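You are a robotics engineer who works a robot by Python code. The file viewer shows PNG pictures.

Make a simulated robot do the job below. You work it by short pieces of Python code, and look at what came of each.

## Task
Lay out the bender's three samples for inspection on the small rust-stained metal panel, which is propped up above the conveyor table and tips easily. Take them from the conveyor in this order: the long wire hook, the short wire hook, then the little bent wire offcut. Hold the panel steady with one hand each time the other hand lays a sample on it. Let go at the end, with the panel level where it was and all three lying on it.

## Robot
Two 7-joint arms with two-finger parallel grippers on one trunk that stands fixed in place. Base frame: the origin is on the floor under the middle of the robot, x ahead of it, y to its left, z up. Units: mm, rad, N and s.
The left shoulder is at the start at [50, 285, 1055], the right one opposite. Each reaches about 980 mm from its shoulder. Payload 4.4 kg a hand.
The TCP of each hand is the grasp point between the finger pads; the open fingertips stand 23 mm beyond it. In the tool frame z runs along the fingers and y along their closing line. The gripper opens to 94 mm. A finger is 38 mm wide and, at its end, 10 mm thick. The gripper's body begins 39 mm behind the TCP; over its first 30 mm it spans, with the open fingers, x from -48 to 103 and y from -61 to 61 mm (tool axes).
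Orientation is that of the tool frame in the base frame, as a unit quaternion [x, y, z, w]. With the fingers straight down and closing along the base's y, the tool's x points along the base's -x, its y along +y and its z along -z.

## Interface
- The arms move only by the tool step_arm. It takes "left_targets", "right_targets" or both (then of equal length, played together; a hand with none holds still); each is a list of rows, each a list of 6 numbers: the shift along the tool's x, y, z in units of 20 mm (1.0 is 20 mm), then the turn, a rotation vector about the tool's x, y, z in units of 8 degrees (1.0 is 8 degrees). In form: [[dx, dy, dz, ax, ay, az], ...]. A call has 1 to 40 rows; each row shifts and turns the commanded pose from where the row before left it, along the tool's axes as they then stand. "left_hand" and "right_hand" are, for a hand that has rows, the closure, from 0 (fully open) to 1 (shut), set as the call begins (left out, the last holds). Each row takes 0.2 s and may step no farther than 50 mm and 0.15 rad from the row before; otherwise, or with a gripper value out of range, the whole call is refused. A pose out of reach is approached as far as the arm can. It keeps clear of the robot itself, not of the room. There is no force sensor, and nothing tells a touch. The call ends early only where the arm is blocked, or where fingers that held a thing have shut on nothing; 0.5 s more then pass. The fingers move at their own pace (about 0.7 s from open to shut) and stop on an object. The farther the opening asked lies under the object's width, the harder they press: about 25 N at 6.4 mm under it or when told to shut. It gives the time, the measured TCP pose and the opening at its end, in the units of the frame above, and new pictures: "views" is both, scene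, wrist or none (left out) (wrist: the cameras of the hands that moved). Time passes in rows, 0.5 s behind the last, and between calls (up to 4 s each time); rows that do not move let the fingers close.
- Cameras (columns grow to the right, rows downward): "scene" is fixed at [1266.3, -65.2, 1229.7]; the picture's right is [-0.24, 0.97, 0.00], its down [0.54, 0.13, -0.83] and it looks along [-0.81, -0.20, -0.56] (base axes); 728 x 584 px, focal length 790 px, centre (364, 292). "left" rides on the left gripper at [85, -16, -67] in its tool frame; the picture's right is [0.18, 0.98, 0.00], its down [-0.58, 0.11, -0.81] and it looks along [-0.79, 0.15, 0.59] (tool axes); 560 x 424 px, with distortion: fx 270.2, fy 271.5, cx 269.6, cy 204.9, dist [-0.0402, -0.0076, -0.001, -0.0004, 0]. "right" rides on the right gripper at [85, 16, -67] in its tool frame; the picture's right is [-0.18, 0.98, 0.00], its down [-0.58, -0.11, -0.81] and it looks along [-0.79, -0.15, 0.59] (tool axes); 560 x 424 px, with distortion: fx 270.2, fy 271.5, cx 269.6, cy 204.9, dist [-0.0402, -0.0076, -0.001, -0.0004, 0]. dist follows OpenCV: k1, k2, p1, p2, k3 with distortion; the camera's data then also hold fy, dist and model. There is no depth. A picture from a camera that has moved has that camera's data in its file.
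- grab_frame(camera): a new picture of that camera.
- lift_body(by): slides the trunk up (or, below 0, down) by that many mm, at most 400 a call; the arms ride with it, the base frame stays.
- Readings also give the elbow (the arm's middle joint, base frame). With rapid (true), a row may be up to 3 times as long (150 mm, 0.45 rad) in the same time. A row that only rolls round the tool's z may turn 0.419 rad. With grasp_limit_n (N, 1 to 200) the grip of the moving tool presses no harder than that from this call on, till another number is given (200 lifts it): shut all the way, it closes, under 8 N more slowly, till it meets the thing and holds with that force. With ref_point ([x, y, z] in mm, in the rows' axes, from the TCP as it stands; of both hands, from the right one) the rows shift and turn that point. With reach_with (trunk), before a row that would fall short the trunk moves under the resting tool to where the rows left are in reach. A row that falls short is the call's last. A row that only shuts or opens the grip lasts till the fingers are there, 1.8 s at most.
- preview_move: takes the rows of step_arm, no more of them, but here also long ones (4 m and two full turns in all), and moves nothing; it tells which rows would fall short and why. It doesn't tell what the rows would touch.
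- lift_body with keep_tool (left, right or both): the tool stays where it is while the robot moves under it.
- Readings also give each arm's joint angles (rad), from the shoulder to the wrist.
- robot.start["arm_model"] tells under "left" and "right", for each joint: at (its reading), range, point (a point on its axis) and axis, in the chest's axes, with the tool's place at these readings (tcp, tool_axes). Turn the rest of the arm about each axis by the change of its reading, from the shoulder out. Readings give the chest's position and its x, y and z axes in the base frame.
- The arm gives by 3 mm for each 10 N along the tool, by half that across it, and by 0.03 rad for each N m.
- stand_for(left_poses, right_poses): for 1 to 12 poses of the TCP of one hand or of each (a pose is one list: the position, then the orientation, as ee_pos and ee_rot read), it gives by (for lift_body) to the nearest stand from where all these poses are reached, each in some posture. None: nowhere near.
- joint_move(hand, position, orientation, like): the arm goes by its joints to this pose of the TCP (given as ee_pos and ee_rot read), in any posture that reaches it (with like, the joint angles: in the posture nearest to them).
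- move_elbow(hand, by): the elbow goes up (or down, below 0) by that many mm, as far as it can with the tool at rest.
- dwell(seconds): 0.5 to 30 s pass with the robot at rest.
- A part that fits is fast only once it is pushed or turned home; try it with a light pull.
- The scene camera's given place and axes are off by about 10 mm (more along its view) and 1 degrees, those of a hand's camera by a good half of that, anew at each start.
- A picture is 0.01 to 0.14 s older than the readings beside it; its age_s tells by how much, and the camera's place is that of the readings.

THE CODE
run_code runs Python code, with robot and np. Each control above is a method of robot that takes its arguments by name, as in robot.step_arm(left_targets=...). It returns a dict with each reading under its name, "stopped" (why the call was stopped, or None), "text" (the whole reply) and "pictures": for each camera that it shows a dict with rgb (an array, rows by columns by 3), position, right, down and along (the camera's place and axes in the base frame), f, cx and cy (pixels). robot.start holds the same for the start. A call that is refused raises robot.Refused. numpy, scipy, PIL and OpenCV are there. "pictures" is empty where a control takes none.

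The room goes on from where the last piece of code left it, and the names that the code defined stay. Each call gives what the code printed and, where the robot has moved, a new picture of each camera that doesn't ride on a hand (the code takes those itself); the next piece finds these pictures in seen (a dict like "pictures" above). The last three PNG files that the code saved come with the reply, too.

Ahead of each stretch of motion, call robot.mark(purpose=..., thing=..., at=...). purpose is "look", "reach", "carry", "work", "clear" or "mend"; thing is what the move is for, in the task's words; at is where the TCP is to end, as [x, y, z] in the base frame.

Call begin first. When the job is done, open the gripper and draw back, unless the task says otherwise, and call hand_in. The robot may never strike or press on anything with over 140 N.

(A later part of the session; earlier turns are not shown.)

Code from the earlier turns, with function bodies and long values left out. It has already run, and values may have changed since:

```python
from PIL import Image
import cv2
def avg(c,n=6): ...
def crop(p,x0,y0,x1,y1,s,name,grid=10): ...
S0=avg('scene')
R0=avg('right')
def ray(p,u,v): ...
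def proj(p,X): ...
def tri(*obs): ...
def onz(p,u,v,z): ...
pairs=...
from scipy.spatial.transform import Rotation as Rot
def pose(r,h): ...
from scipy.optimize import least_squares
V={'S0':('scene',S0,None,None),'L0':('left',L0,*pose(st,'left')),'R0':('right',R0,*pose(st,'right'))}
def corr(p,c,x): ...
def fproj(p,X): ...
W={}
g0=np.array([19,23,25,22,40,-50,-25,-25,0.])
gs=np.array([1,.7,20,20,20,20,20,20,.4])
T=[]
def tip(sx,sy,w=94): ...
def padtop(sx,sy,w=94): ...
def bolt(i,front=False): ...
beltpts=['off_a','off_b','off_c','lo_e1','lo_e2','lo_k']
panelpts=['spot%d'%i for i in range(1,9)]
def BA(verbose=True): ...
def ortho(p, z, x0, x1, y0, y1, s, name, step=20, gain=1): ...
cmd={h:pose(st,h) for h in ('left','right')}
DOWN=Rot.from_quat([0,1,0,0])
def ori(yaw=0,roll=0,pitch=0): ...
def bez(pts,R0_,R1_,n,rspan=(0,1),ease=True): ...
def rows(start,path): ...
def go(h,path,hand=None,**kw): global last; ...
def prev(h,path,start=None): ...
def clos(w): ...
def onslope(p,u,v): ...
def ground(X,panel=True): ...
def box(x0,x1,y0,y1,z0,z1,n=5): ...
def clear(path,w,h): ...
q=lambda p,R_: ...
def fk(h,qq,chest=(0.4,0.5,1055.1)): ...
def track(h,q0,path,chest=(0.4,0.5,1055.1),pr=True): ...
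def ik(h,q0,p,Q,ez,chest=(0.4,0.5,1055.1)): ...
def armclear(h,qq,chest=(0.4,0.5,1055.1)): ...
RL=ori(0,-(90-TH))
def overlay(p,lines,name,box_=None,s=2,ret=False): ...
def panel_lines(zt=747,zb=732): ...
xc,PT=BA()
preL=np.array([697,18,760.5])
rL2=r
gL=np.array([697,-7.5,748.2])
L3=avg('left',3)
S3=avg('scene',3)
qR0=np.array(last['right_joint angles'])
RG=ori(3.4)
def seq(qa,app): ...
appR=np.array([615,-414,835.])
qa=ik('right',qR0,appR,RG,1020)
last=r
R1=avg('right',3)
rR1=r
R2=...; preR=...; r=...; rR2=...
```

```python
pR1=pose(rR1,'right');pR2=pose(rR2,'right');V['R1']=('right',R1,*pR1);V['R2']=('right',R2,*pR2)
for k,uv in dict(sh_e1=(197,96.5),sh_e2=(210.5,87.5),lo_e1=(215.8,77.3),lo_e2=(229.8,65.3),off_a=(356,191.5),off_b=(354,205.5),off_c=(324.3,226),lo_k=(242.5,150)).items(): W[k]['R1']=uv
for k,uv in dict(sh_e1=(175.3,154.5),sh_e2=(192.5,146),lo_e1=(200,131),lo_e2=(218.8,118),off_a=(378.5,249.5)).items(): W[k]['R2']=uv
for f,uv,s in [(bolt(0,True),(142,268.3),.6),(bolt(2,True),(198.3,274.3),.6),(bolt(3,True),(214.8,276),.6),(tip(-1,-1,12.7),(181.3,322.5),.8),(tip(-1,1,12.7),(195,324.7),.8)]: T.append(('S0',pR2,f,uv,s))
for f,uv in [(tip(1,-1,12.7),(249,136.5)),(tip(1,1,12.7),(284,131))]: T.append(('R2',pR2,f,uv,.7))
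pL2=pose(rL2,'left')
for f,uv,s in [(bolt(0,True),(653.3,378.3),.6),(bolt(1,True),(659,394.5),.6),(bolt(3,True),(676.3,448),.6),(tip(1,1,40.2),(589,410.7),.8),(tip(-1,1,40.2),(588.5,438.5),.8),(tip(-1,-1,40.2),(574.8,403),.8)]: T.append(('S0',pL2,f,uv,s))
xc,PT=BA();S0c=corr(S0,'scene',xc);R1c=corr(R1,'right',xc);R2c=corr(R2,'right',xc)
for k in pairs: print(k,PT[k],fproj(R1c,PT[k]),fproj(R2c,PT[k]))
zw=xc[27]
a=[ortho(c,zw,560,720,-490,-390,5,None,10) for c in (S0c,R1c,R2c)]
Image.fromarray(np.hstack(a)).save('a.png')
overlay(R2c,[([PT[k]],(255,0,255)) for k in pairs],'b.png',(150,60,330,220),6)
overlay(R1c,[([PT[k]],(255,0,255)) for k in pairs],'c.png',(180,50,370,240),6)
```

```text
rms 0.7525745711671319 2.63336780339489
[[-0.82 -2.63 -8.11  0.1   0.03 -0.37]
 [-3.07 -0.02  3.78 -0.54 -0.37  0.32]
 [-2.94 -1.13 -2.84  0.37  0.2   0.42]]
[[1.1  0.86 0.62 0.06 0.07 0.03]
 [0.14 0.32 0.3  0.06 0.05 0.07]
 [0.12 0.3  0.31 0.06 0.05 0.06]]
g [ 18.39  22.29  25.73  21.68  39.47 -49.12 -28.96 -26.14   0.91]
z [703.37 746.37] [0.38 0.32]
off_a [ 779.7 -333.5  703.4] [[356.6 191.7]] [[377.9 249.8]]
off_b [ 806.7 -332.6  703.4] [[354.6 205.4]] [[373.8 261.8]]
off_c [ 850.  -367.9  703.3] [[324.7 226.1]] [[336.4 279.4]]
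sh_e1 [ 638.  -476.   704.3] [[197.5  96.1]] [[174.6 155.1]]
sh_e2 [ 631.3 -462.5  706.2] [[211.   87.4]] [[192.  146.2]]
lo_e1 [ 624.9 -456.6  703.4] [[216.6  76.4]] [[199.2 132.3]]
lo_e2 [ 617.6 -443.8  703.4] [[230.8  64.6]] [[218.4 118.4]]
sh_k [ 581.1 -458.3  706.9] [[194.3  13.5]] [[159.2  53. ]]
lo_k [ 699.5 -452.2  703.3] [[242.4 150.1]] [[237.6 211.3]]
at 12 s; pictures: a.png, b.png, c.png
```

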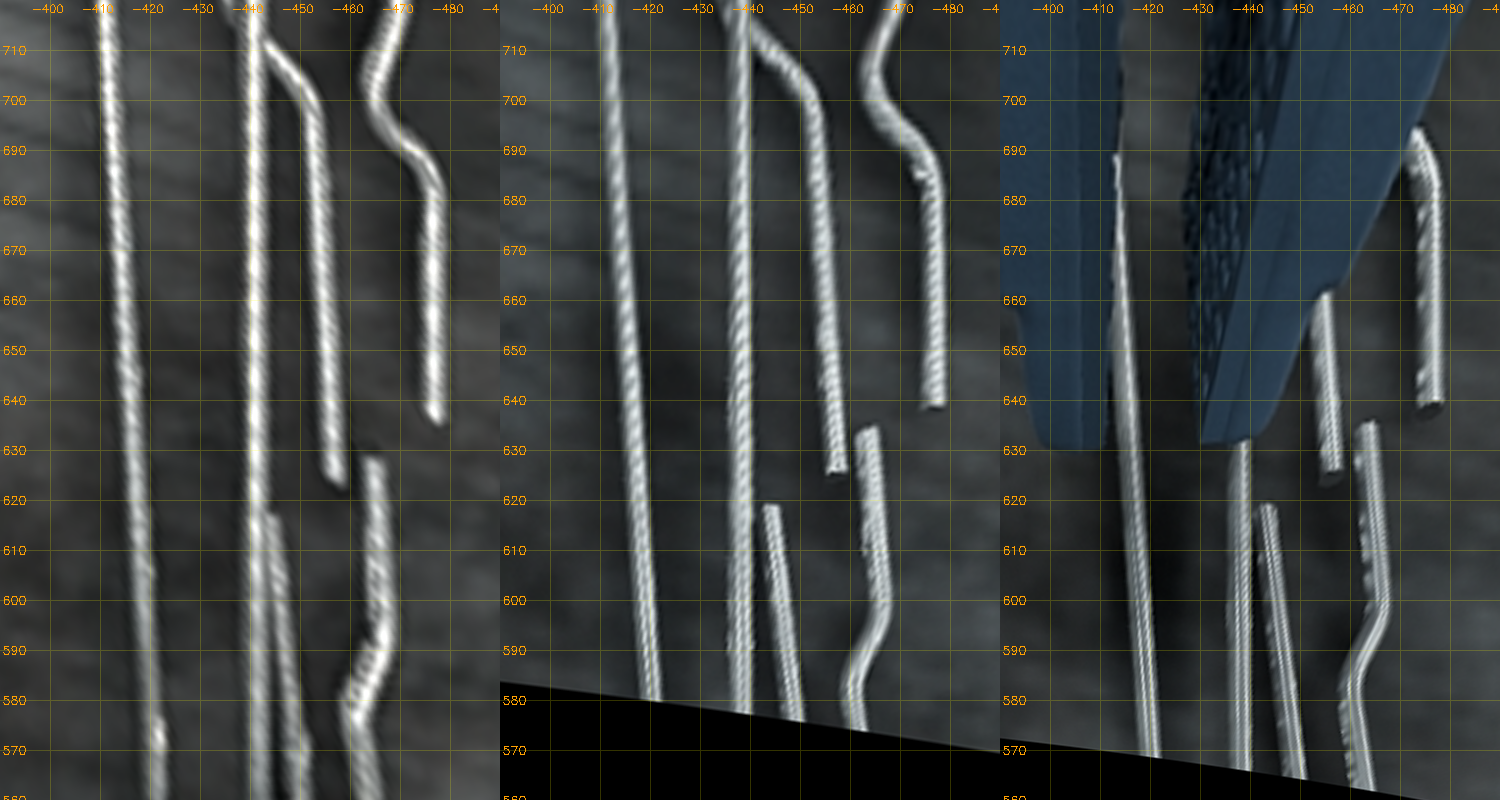

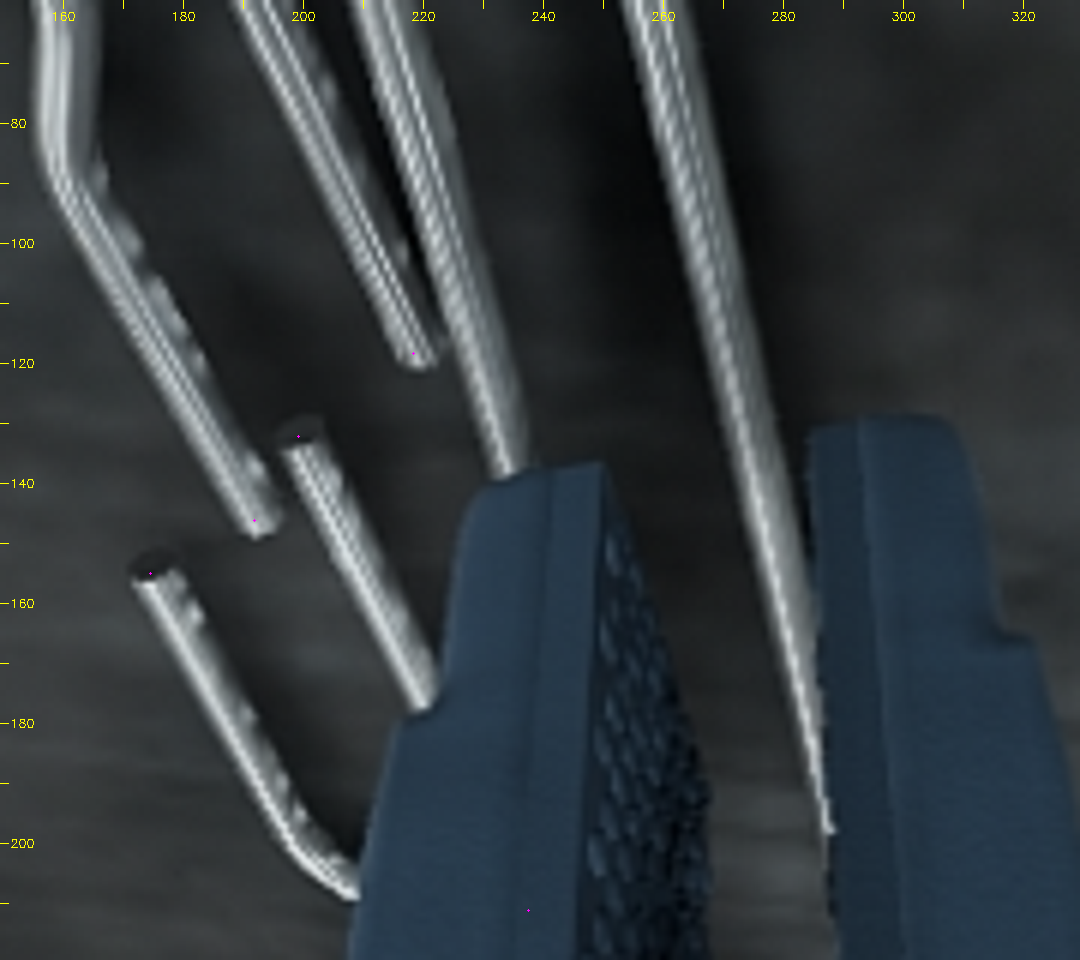

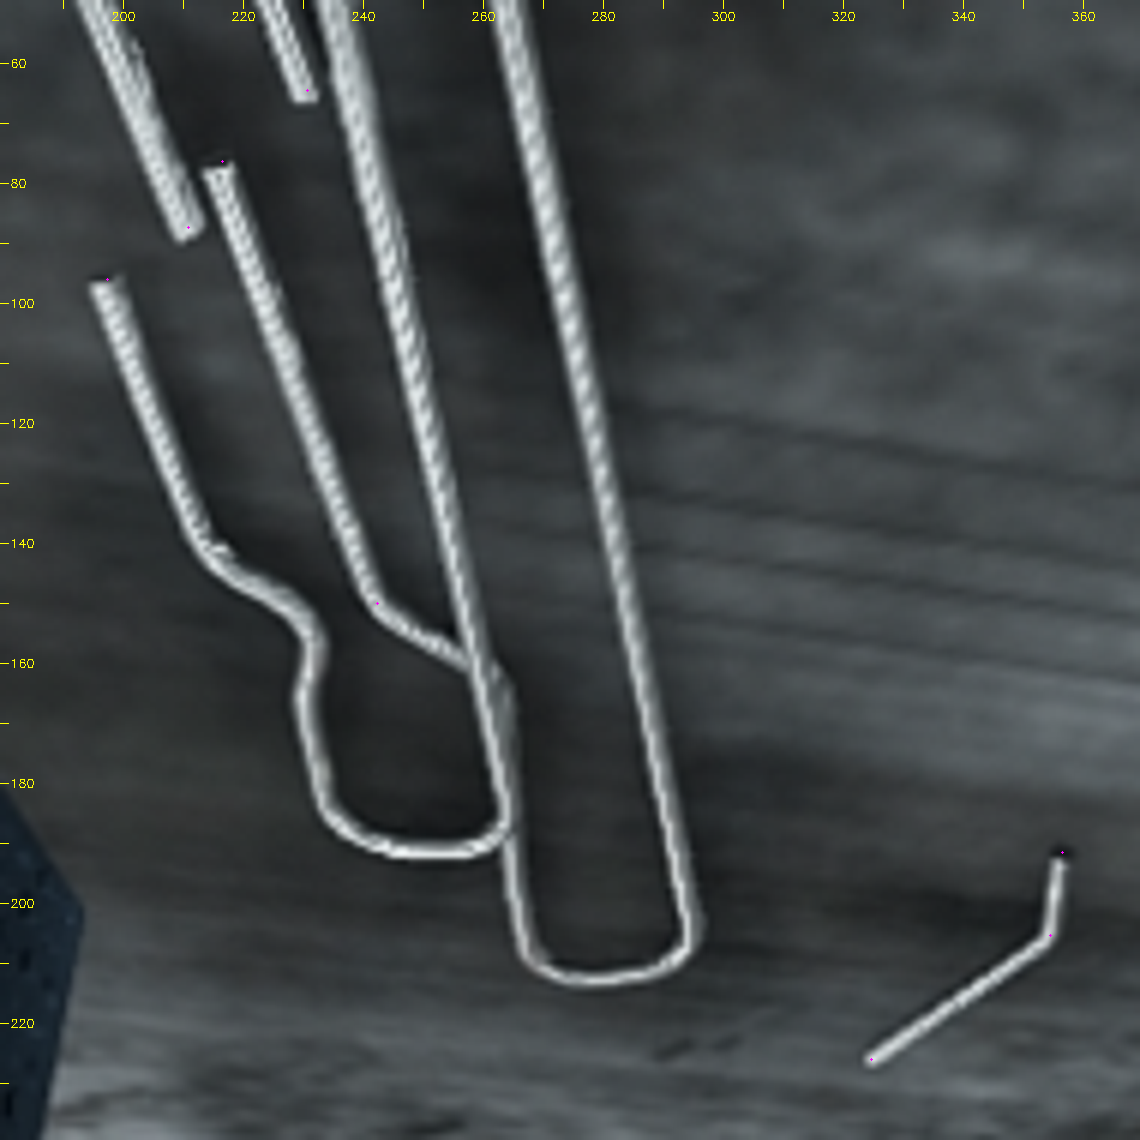

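```python
def orth(p,z,x0,x1,y0,y1,s=2):
    xs=x1-(np.arange(int((x1-x0)*s))+.5)/s; ys=y1-(np.arange(int((y1-y0)*s))+.5)/s
    XX,YY=np.meshgrid(xs,ys,indexing='ij')
    uv=fproj(p,np.c_[XX.ravel(),YY.ravel(),np.full(XX.size,z)]).astype(np.float32).reshape(*XX.shape,2)
    return cv2.remap(p['rgb'].mean(2).astype(np.float32),uv[...,0],uv[...,1],cv2.INTER_CUBIC)
def bp(a): return cv2.GaussianBlur(a,(0,0),2)-cv2.GaussianBlur(a,(0,0),8)
reg=(620,730,-375,-300)
for n,(A,B) in dict(R1R2=(R1c,R2c),SR2=(S0c,R2c),SR1=(S0c,R1c),SR0=(S0c,corr(R0,'right',xc))).items():
    zs=np.arange(696,707,.25);c=[np.corrcoef(bp(orth(A,z,*reg)).ravel(),bp(orth(B,z,*reg)).ravel())[0,1] for z in zs];print(n,zs[np.argmax(c)],round(max(c),2))
def BA2():
    names=[k for k in W if len(W[k])>=2]
    poses=[]
    def pid(p):
        for i,k in enumerate(poses):
            if np.allclose(k,p): return i
        poses.append(p);return len(poses)-1
    vp={v:pid(V[v][2]) for v in V if V[v][2] is not None};tp=[pid(t[1][0]) for t in T];n=len(poses)
    x0=np.r_[xc[:29],np.zeros(6*n),np.ravel([PT[k] if k in PT else tri(*[(V[v][1],*uv) for v,uv in W[k].items()])[0] for k in names])]
    sig=np.array([6,6,12,.6,.6,.6]+[3.5,3.5,5,.35,.35,.35]*2)
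    def res(x):
        g=x[18:27];E=x[29:29+6*n].reshape(n,6);X=x[29+6*n:].reshape(-1,3);ER=Rot.from_rotvec(np.radians(E[:,3:])).as_matrix();C={}
        for v in V:
            c=corr(V[v][1],V[v][0],x)
            if v in vp:
                i=vp[v];c['position']=poses[i]+E[i,:3]+ER[i]@(c['position']-poses[i])
                for k in('right','down','along'):c[k]=ER[i]@c[k]
            C[v]=c
        r=[x[:18]/sig,(g-g0)/gs,(E/[.3,.3,.3,.12,.12,.12]).ravel()]
        for k,Xk in zip(names,X):
            for v,uv in W[k].items(): r.append((fproj(C[v],Xk)[0]-uv)/.5)
            if k in beltpts: r.append([(Xk[2]-x[27])/.3])
            if k in panelpts: r.append([(Xk[2]-x[28])/.3])
        for (v,(p,Rr),f,uv,s),i in zip(T,tp): r.append((fproj(C[v],p+E[i,:3]+ER[i]@Rr.apply(f(g)))[0]-uv)/s)
        return np.concatenate(r)
    s=least_squares(res,x0,loss='soft_l1',f_scale=2);sd=np.sqrt(np.diag(np.linalg.inv(s.jac.T@s.jac)))
    with np.printoptions(precision=2):
        print('rms',np.sqrt(np.mean(s.fun**2)));print(s.x[:18].reshape(3,6));print('g',s.x[18:27]);print('z',s.x[27:29],sd[27:29]);print(np.c_[poses,s.x[29:29+6*n].reshape(n,6)])
    return s.x[:29],dict(zip(names,s.x[29+6*n:].reshape(-1,3)))
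W['lo_e1']['R2']=(199.5,131.7);W['sh_e1']['R2']=(174.7,154);W['lo_e1']['R1']=(215.6,76);W['sh_e1']['R1']=(196.7,95.2);W['off_a']['R1']=(356.3,191.3)
xc2,PT2=BA2()
for k in pairs: print(k,PT2[k])
```

```text
R1R2 700.25 0.68
SR2 700.0 0.93
SR1 700.0 0.73
SR0 699.75 0.91
rms 0.5736033174827556
[[-1.04 -3.64 -7.21  0.03  0.03 -0.31]
 [-2.98 -0.46  4.27 -0.51 -0.48  0.17]
 [-2.93 -1.91 -2.36  0.13  0.2   0.39]]
g [ 18.33  22.71  25.72  21.65  39.43 -48.49 -28.32 -25.85   0.87]
z [703.82 746.34] [0.57 0.48]
[[ 427.4   -65.    887.1    -0.04    0.46    0.08    0.02   -0.1    -0.12]
 [ 339.   -381.3   923.6     0.13   -0.18   -0.27    0.07    0.13    0.01]
 [ 654.7    35.8   895.4    -0.05    0.16   -0.26    0.15    0.02   -0.04]
 [ 615.6  -413.8   835.5    -0.08    0.18    0.01    0.06    0.01    0.04]
 [ 627.1  -416.7   754.6     0.14   -0.35    0.41   -0.09   -0.05    0.  ]
 [ 698.1    18.3   760.5    -0.09   -0.24    0.05    0.03    0.     -0.01]]
off_a [ 779.6 -333.6  703.9]
off_b [ 806.6 -332.6  703.8]
off_c [ 849.9 -367.9  703.8]
sh_e1 [ 637.7 -476.   704.5]
sh_e2 [ 631.5 -462.5  706.7]
lo_e1 [ 624.8 -456.7  703.8]
lo_e2 [ 617.8 -443.9  703.9]
sh_k [ 581.2 -458.3  707. ]
lo_k [ 699.6 -452.   703.8]
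at 12 s; pictures: none, as the robot has not moved
```

```python
gR=np.array([625,-416,724.2])
r=go('right',bez([preR,gR],RG,RG,5))
R3=avg('right',2);crop(R3,150,40,400,290,4,'a.png')
if r['stopped'] is None and abs(r['right_ee_pos'][2]-gR[2])<1.5:
    r=go('right',[cmd['right']],1.0,grasp_limit_n=200)
R4=avg('right',2);rR4=r;S5=avg('scene',2);crop(R4,150,40,400,290,4,'b.png');crop(S5,85,200,300,460,4,'c.png')
```

```text
t 13.5 stopped None pos [ 626.  -416.4  722.4] err [ 1.  -0.4 -1.8] rot err deg [-0.24  0.22 -0.08]
widths 17.9 12.7 elbow [292.9, -616.5, 975.9] q [1.25, 0.967, -1.522, 1.55, 1.391, -1.356, 0.541] chest [0.5, 0.5, 1055.3] L [697.1, -7.9, 747.7]
at 14 s; pictures: scene, a.png, b.png, c.png
```

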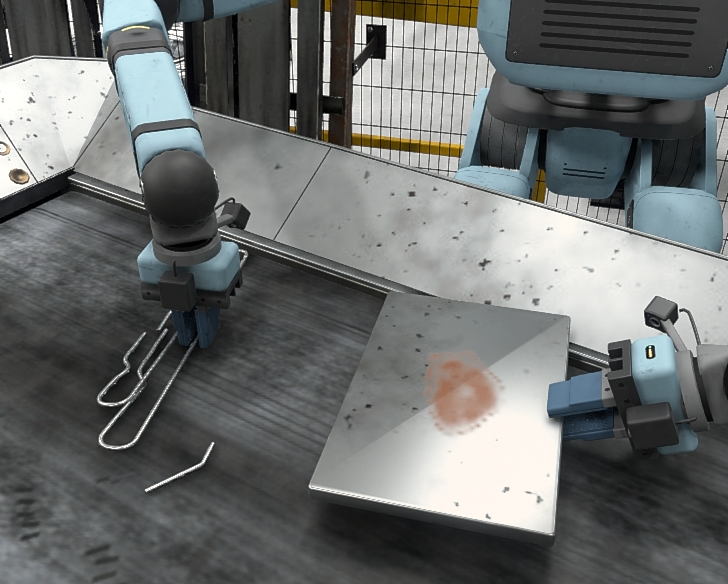

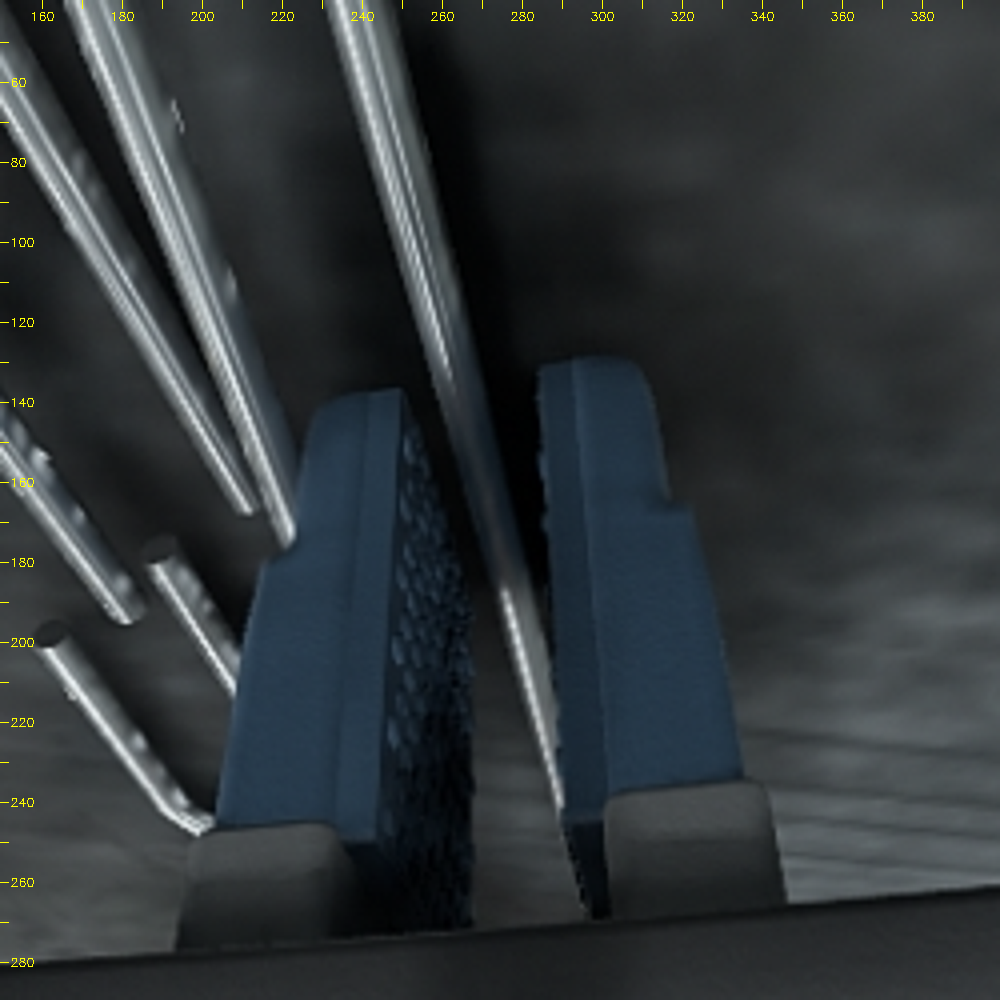

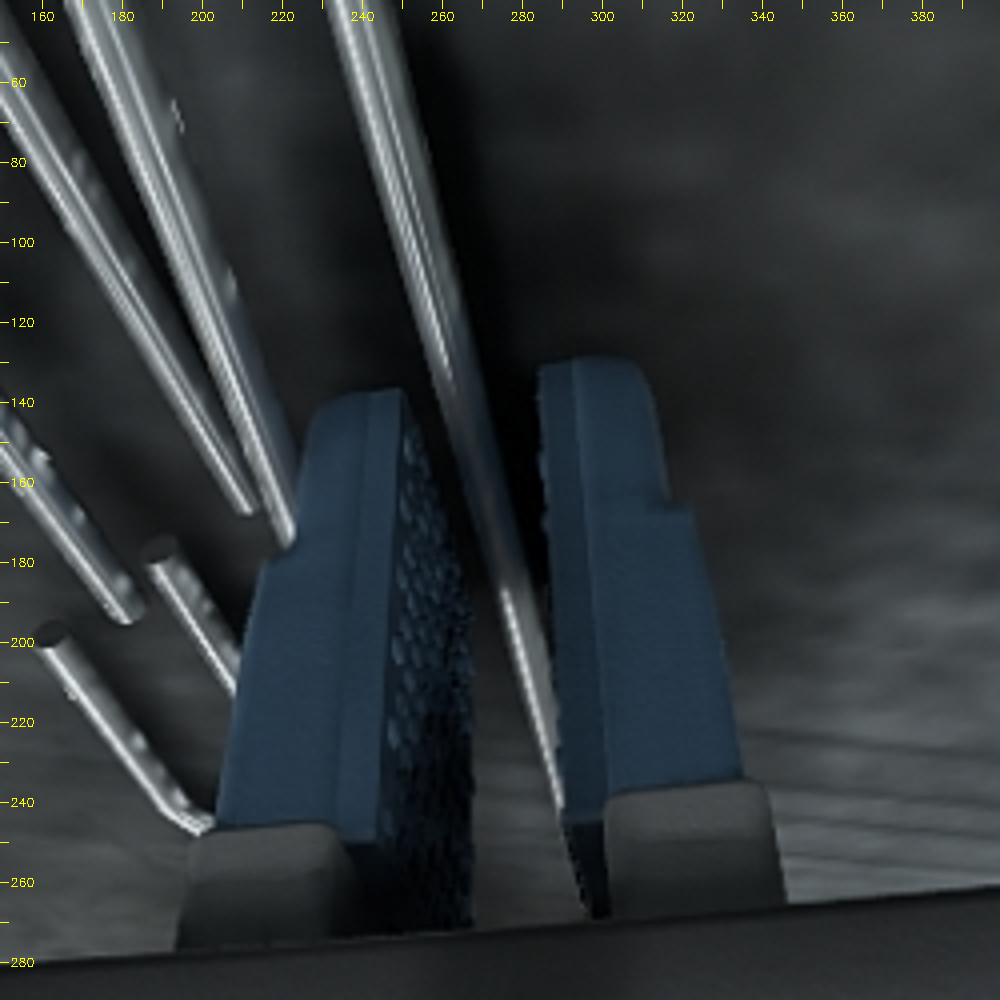

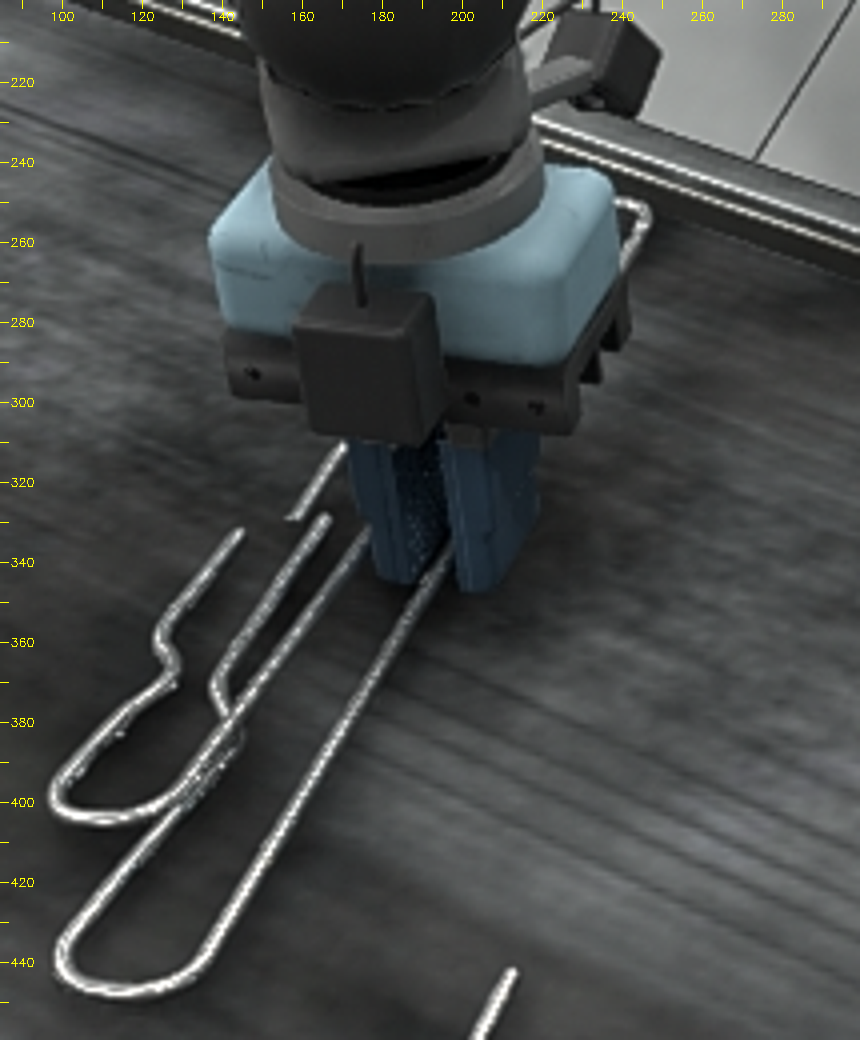

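```python
r=go('right',[cmd['right']],1.0,grasp_limit_n=200)
R4=avg('right',2);rR4=r;S5=avg('scene',2);crop(R4,150,40,400,290,4,'b.png');crop(S5,85,200,300,460,4,'c.png')
xc=xc2;PT=PT2;S0c=corr(S0,'scene',xc)
R4c=corr(R4,'right',xc)
print([(k,fproj(R4c,PT[k])) for k in ('sh_e1','sh_e2','lo_e1','lo_e2')])
ortho(S0c,703.5,430,880,-530,-280,3,'a.png')
```

```text
t 14.1 stopped None pos [ 625.8 -416.3  722.5] err [ 0.8 -0.3 -1.7] rot err deg [-0.22 -0.24  0.27]
widths 17.9 4.4 elbow [287.1, -619.3, 976.5] q [1.25, 0.97, -1.522, 1.555, 1.386, -1.349, 0.536] chest [0.4, 0.6, 1055.3] L [697.1, -7.8, 747.7]
[('sh_e1', array([[161.8, 197.3]])), ('sh_e2', array([[181.5, 190.9]])), ('lo_e1', array([[189.1, 176.1]])), ('lo_e2', array([[211.1, 163.2]]))]
at 14 s; pictures: scene, b.png, c.png, a.png
```

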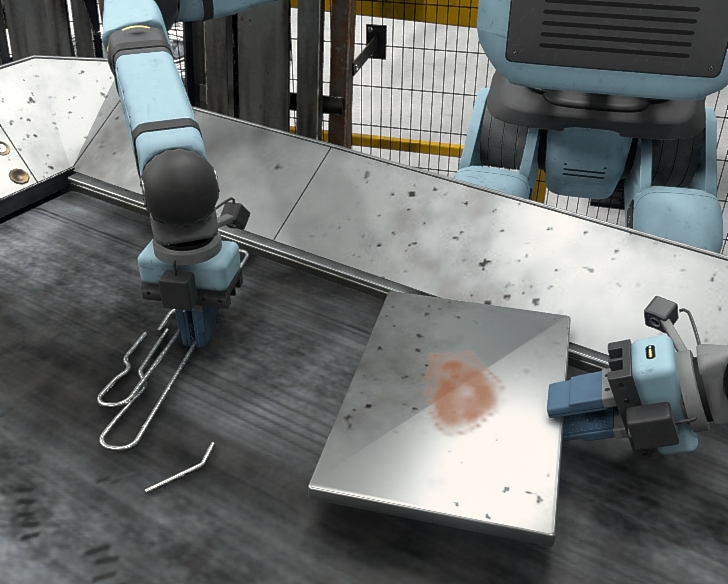

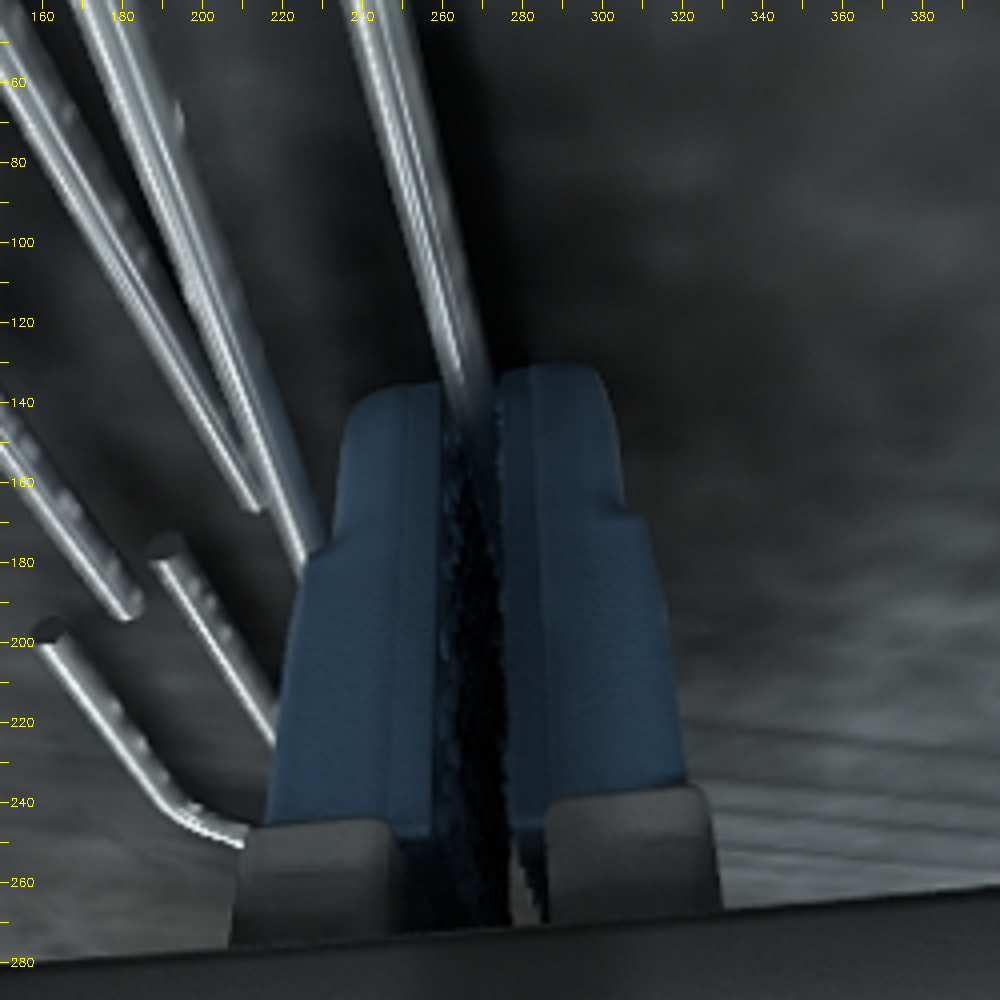

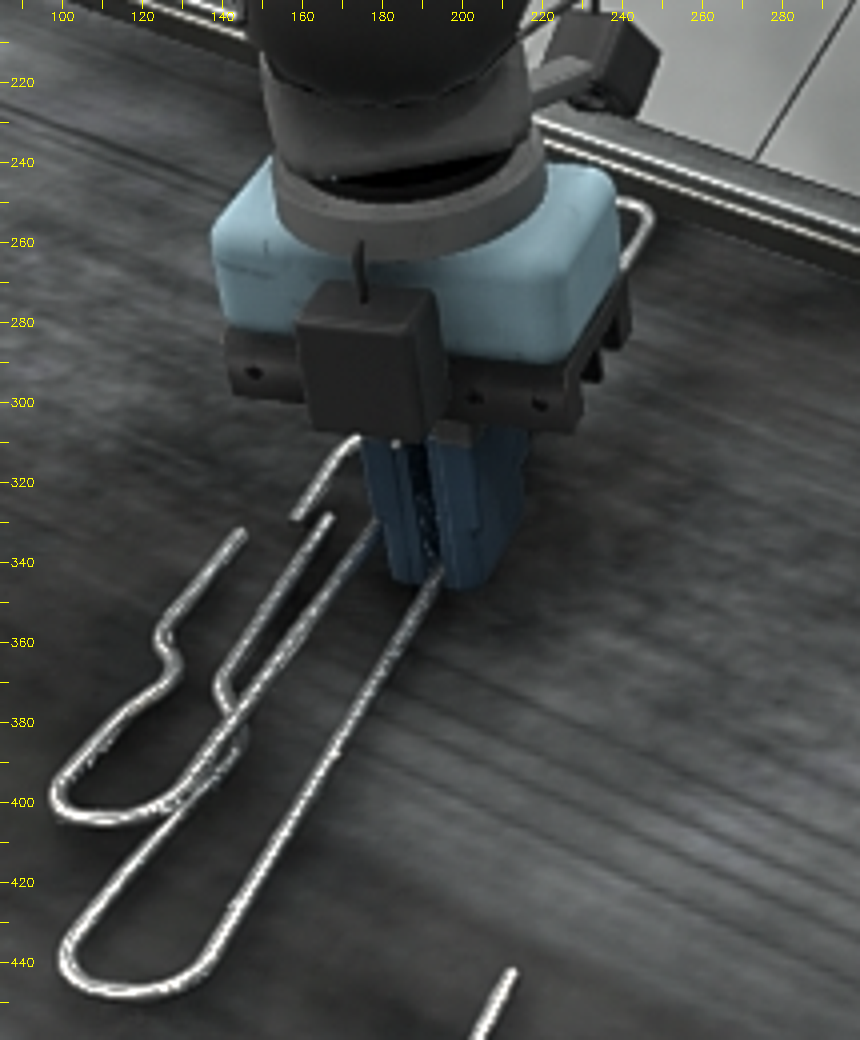

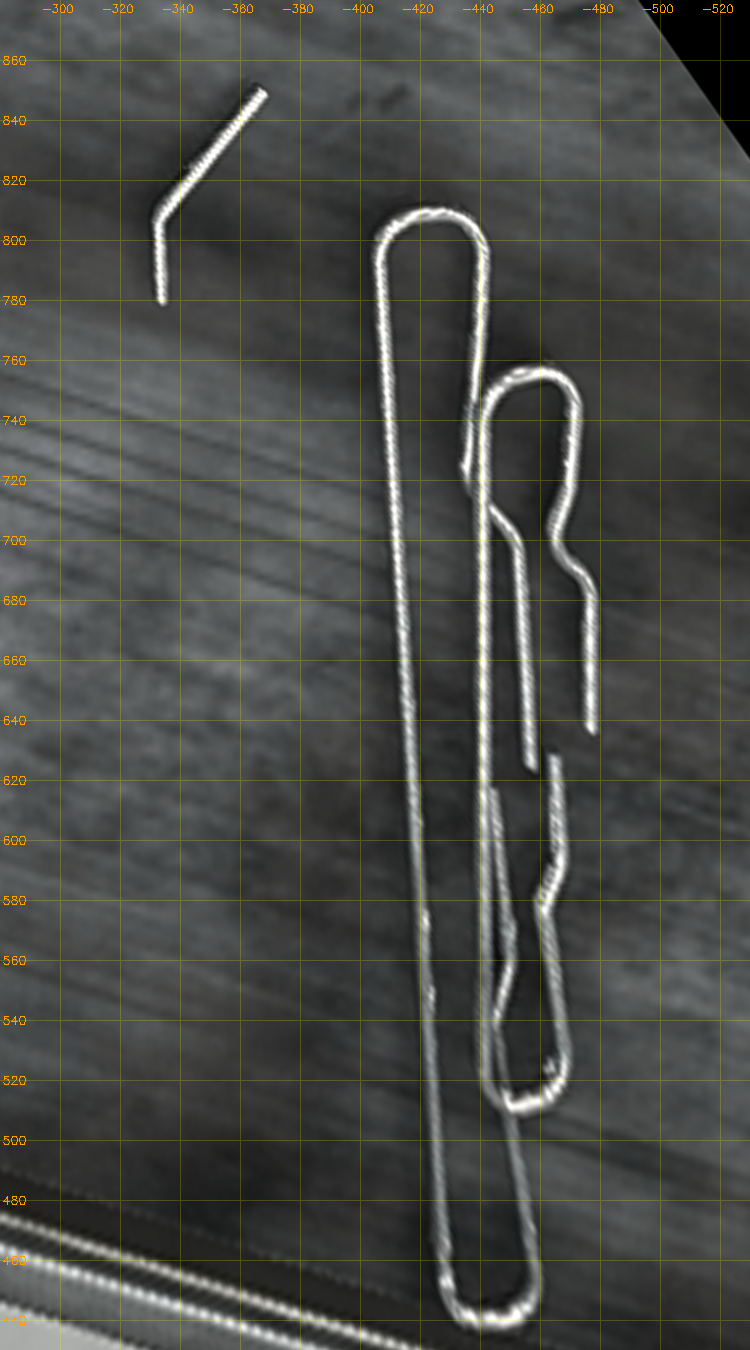

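```python
LONG=np.array([(617.8,-443.9),(560,-450.5),(540,-445),(515,-447.5),(455,-458.5),(444,-456),(440,-444),(444,-432),(456,-428),(625,-417.2),(795,-406.8),(806,-412),(810,-424),(806,-436),(795,-441.5),(745,-438),(722,-435.5),(699.6,-452),(624.8,-456.7)])
def com(P_):
    l=np.linalg.norm(np.diff(P_,axis=0),axis=1);return ((P_[1:]+P_[:-1])/2*l[:,None]).sum(0)/l.sum(),l.sum()
print(com(LONG))
p,Rr=pose(rR4,'right');LONGt=Rr.inv().apply(np.c_[LONG+[0,.9],np.full(len(LONG),703.2)]-p)
piv=np.array([627,-456,704.5]);ax=Rot.from_euler('z',3.4,degrees=True).apply([1,0,0])
ss=lambda u:(lambda v:v*v*(3-2*v))(np.clip(u,0,1))
path=[]
for i in range(1,11):
    Q=Rot.from_rotvec(ax*np.radians(30*ss(i/6)));tr=np.array([14,38,0])*ss((i-2)/8)+[0,0,2.5*ss(i/3)]
    path.append((piv+Q.apply(gR-piv)+tr,Q*RG))
print([k[0].round().tolist() for k in path]);prev('right',path)
robot.mark(purpose='carry',thing='long wire hook',at=[697,-74,769])
r=go('right',path)
R5=avg('right',2);S6=avg('scene',2);p,Rr=pose(r,'right')
overlay(corr(R5,'right',xc),[(p+Rr.apply(LONGt),(255,0,0))],'a.png');overlay(corr(S6,'scene',xc),[(p+Rr.apply(LONGt),(255,0,0))],'b.png',(60,200,320,500),4)
```

```text
(array([ 625.7, -432.7]), np.float64(779.7232928058787))
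[[625.0, -417.0, 726.0], [625.0, -419.0, 731.0], [626.0, -421.0, 736.0], [628.0, -420.0, 740.0], [630.0, -418.0, 743.0], [633.0, -412.0, 744.0], [635.0, -405.0, 744.0], [638.0, -399.0, 744.0], [639.0, -395.0, 744.0], [640.0, -393.0, 744.0]]
every row is in reach
t 16.4 stopped None pos [ 639.3 -393.6  744.4] err [-0.6  -0.41  0.32] rot err deg [-0.3  -0.32  0.43]
widths 17.9 4.4 elbow [278.2, -623.9, 958.5] q [1.154, 0.983, -1.36, 1.428, 1.873, -1.236, 0.244] chest [0.5, 0.5, 1054.6] L [697.2, -7.8, 747.7]
at 16 s; pictures: scene, a.png, b.png
```

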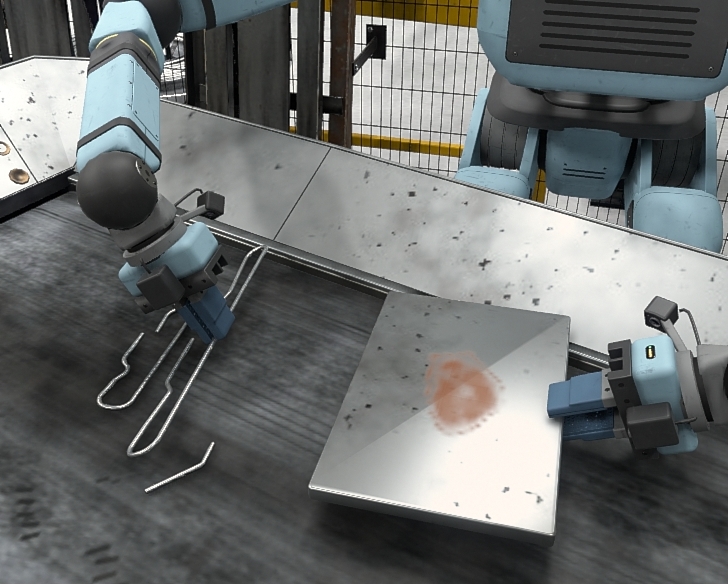

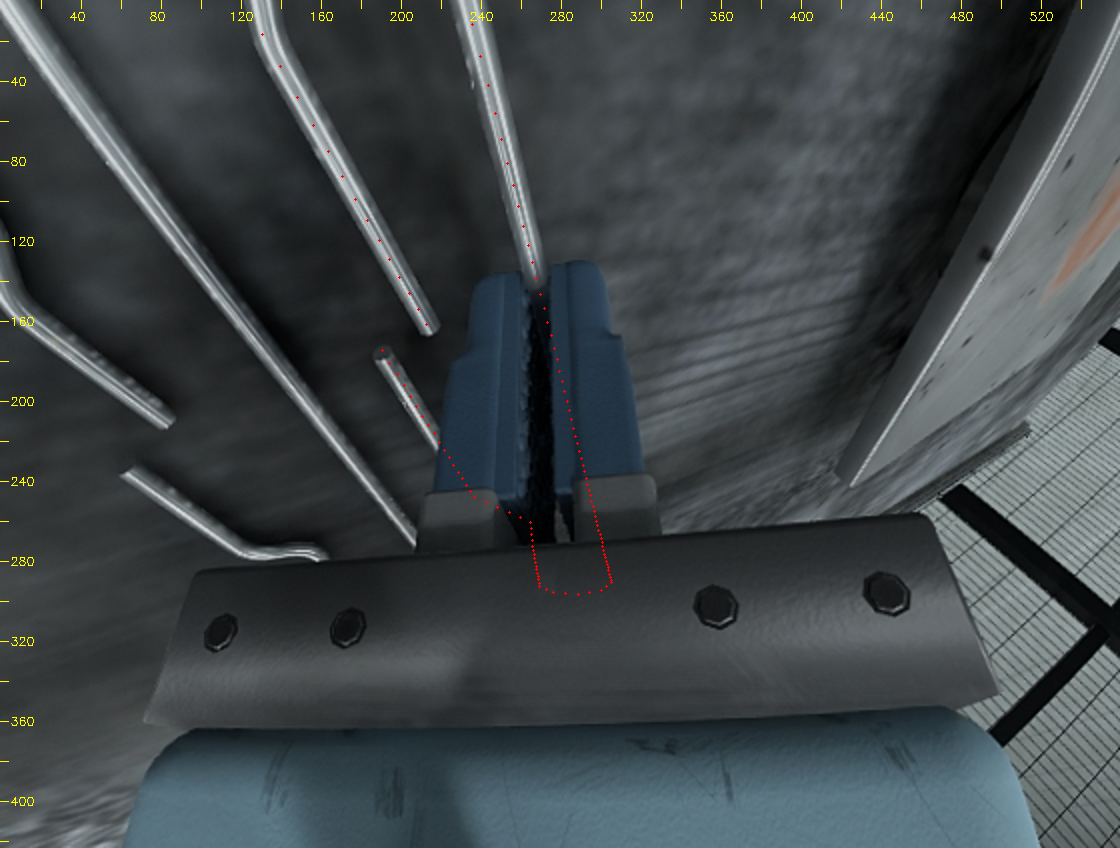

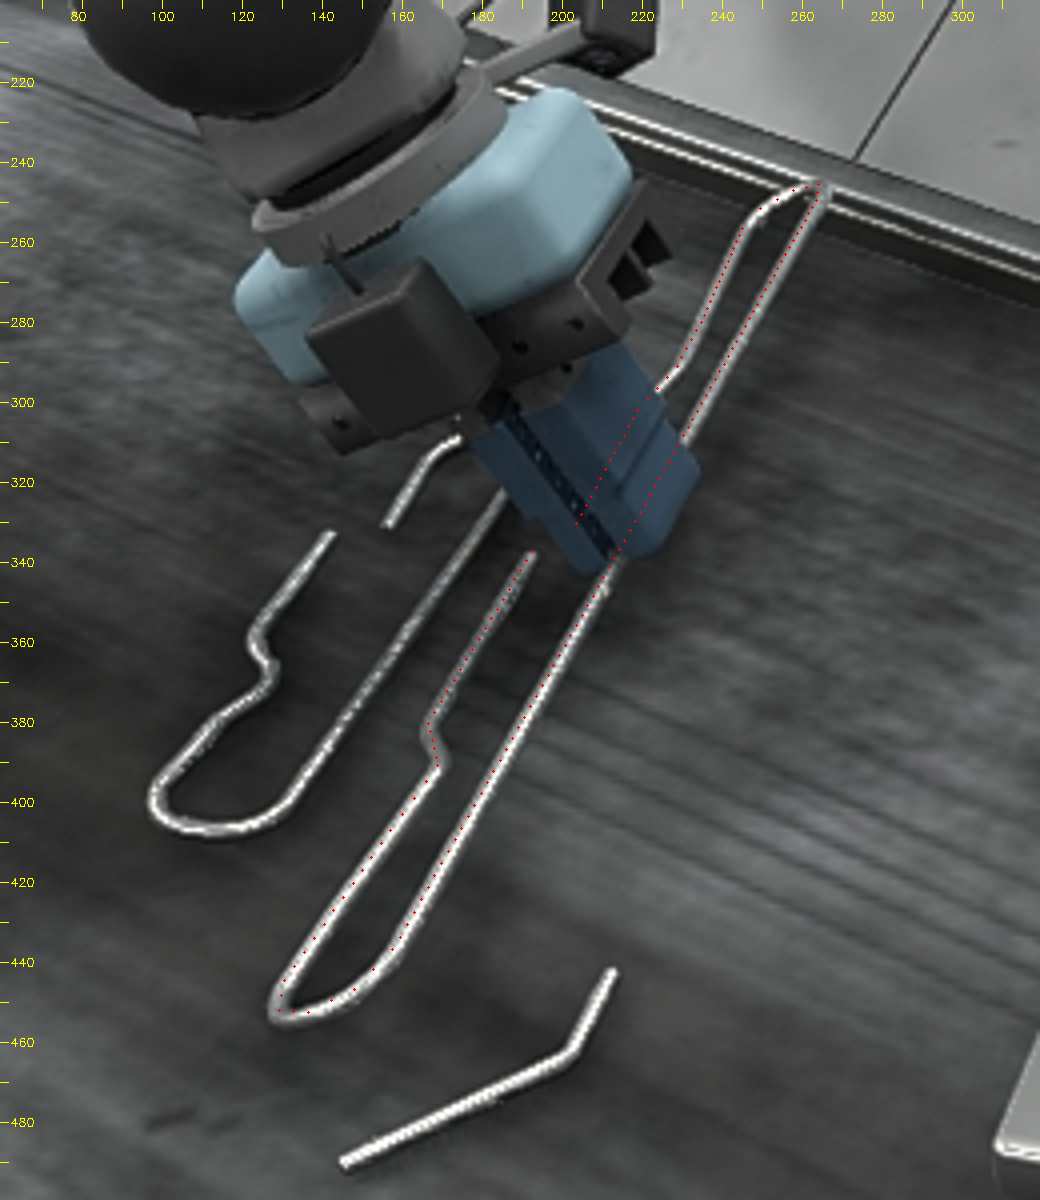

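```python
def dens(P_,d=4): return np.concatenate([np.linspace(P_[i],P_[i+1],max(2,int(np.linalg.norm(P_[i]-P_[i+1])/d))) for i in range(len(P_)-1)])
def objclear(path,Ot):
    O=dens(Ot);return [round(float((lambda X:(X[:,2]-2.5-ground(X)).min())(p+Q.apply(O)))) for p,Q in path]
RP=ori(-0.2);hov=np.array([701.5,-72,779])
path=bez([cmd['right'][0],(665,-365,835),(701.5,-85,850),hov],cmd['right'][1],RP,15,rspan=(0.03,.6))
print(objclear(path,LONGt),clear(path,5,'right'));rr=np.array(rows(cmd['right'],path));print(np.linalg.norm(rr[:,:3],axis=1).max()*20,np.linalg.norm(rr[:,3:],axis=1).max()*8);prev('right',path)
r=go('right',path)
R6=avg('right',2);S7=avg('scene',2);L4=avg('left',2);p,Rr=pose(r,'right');ln=[(p+Rr.apply(LONGt),(0,0,255))]+panel_lines(746.4,731.4)
overlay(corr(R6,'right',xc),ln,'a.png');overlay(corr(S7,'scene',xc),ln,'b.png',(290,200,728,584),3);overlay(corr(L4,'left',xc),ln,'c.png')
```

```text
[6, 17, 33, 50, 65, 77, 88, 80, 54, 52, 46, 37, 25, 14, 10] [(18, 55), (29, 67), (44, 85), (59, 103), (72, 120), (83, 135), (91, 117), (53, 116), (54, 116), (51, 113), (46, 108), (37, 99), (25, 87), (14, 76), (9, 71)]
36.84535293793247 5.292201585343508
every row is in reach
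t 19.7 stopped None pos [700.1 -71.7 779.3] err [-1.4  0.3  0.3] rot err deg [-0.11 -0.23  0.31]
widths 17.9 4.4 elbow [451.3, -385.1, 985.6] q [1.401, 0.288, -1.578, 1.234, 1.431, -1.464, 0.953] chest [0.6, 0.5, 1054.6] L [697.2, -7.8, 747.6]
at 20 s; pictures: scene, a.png, b.png, c.png
```

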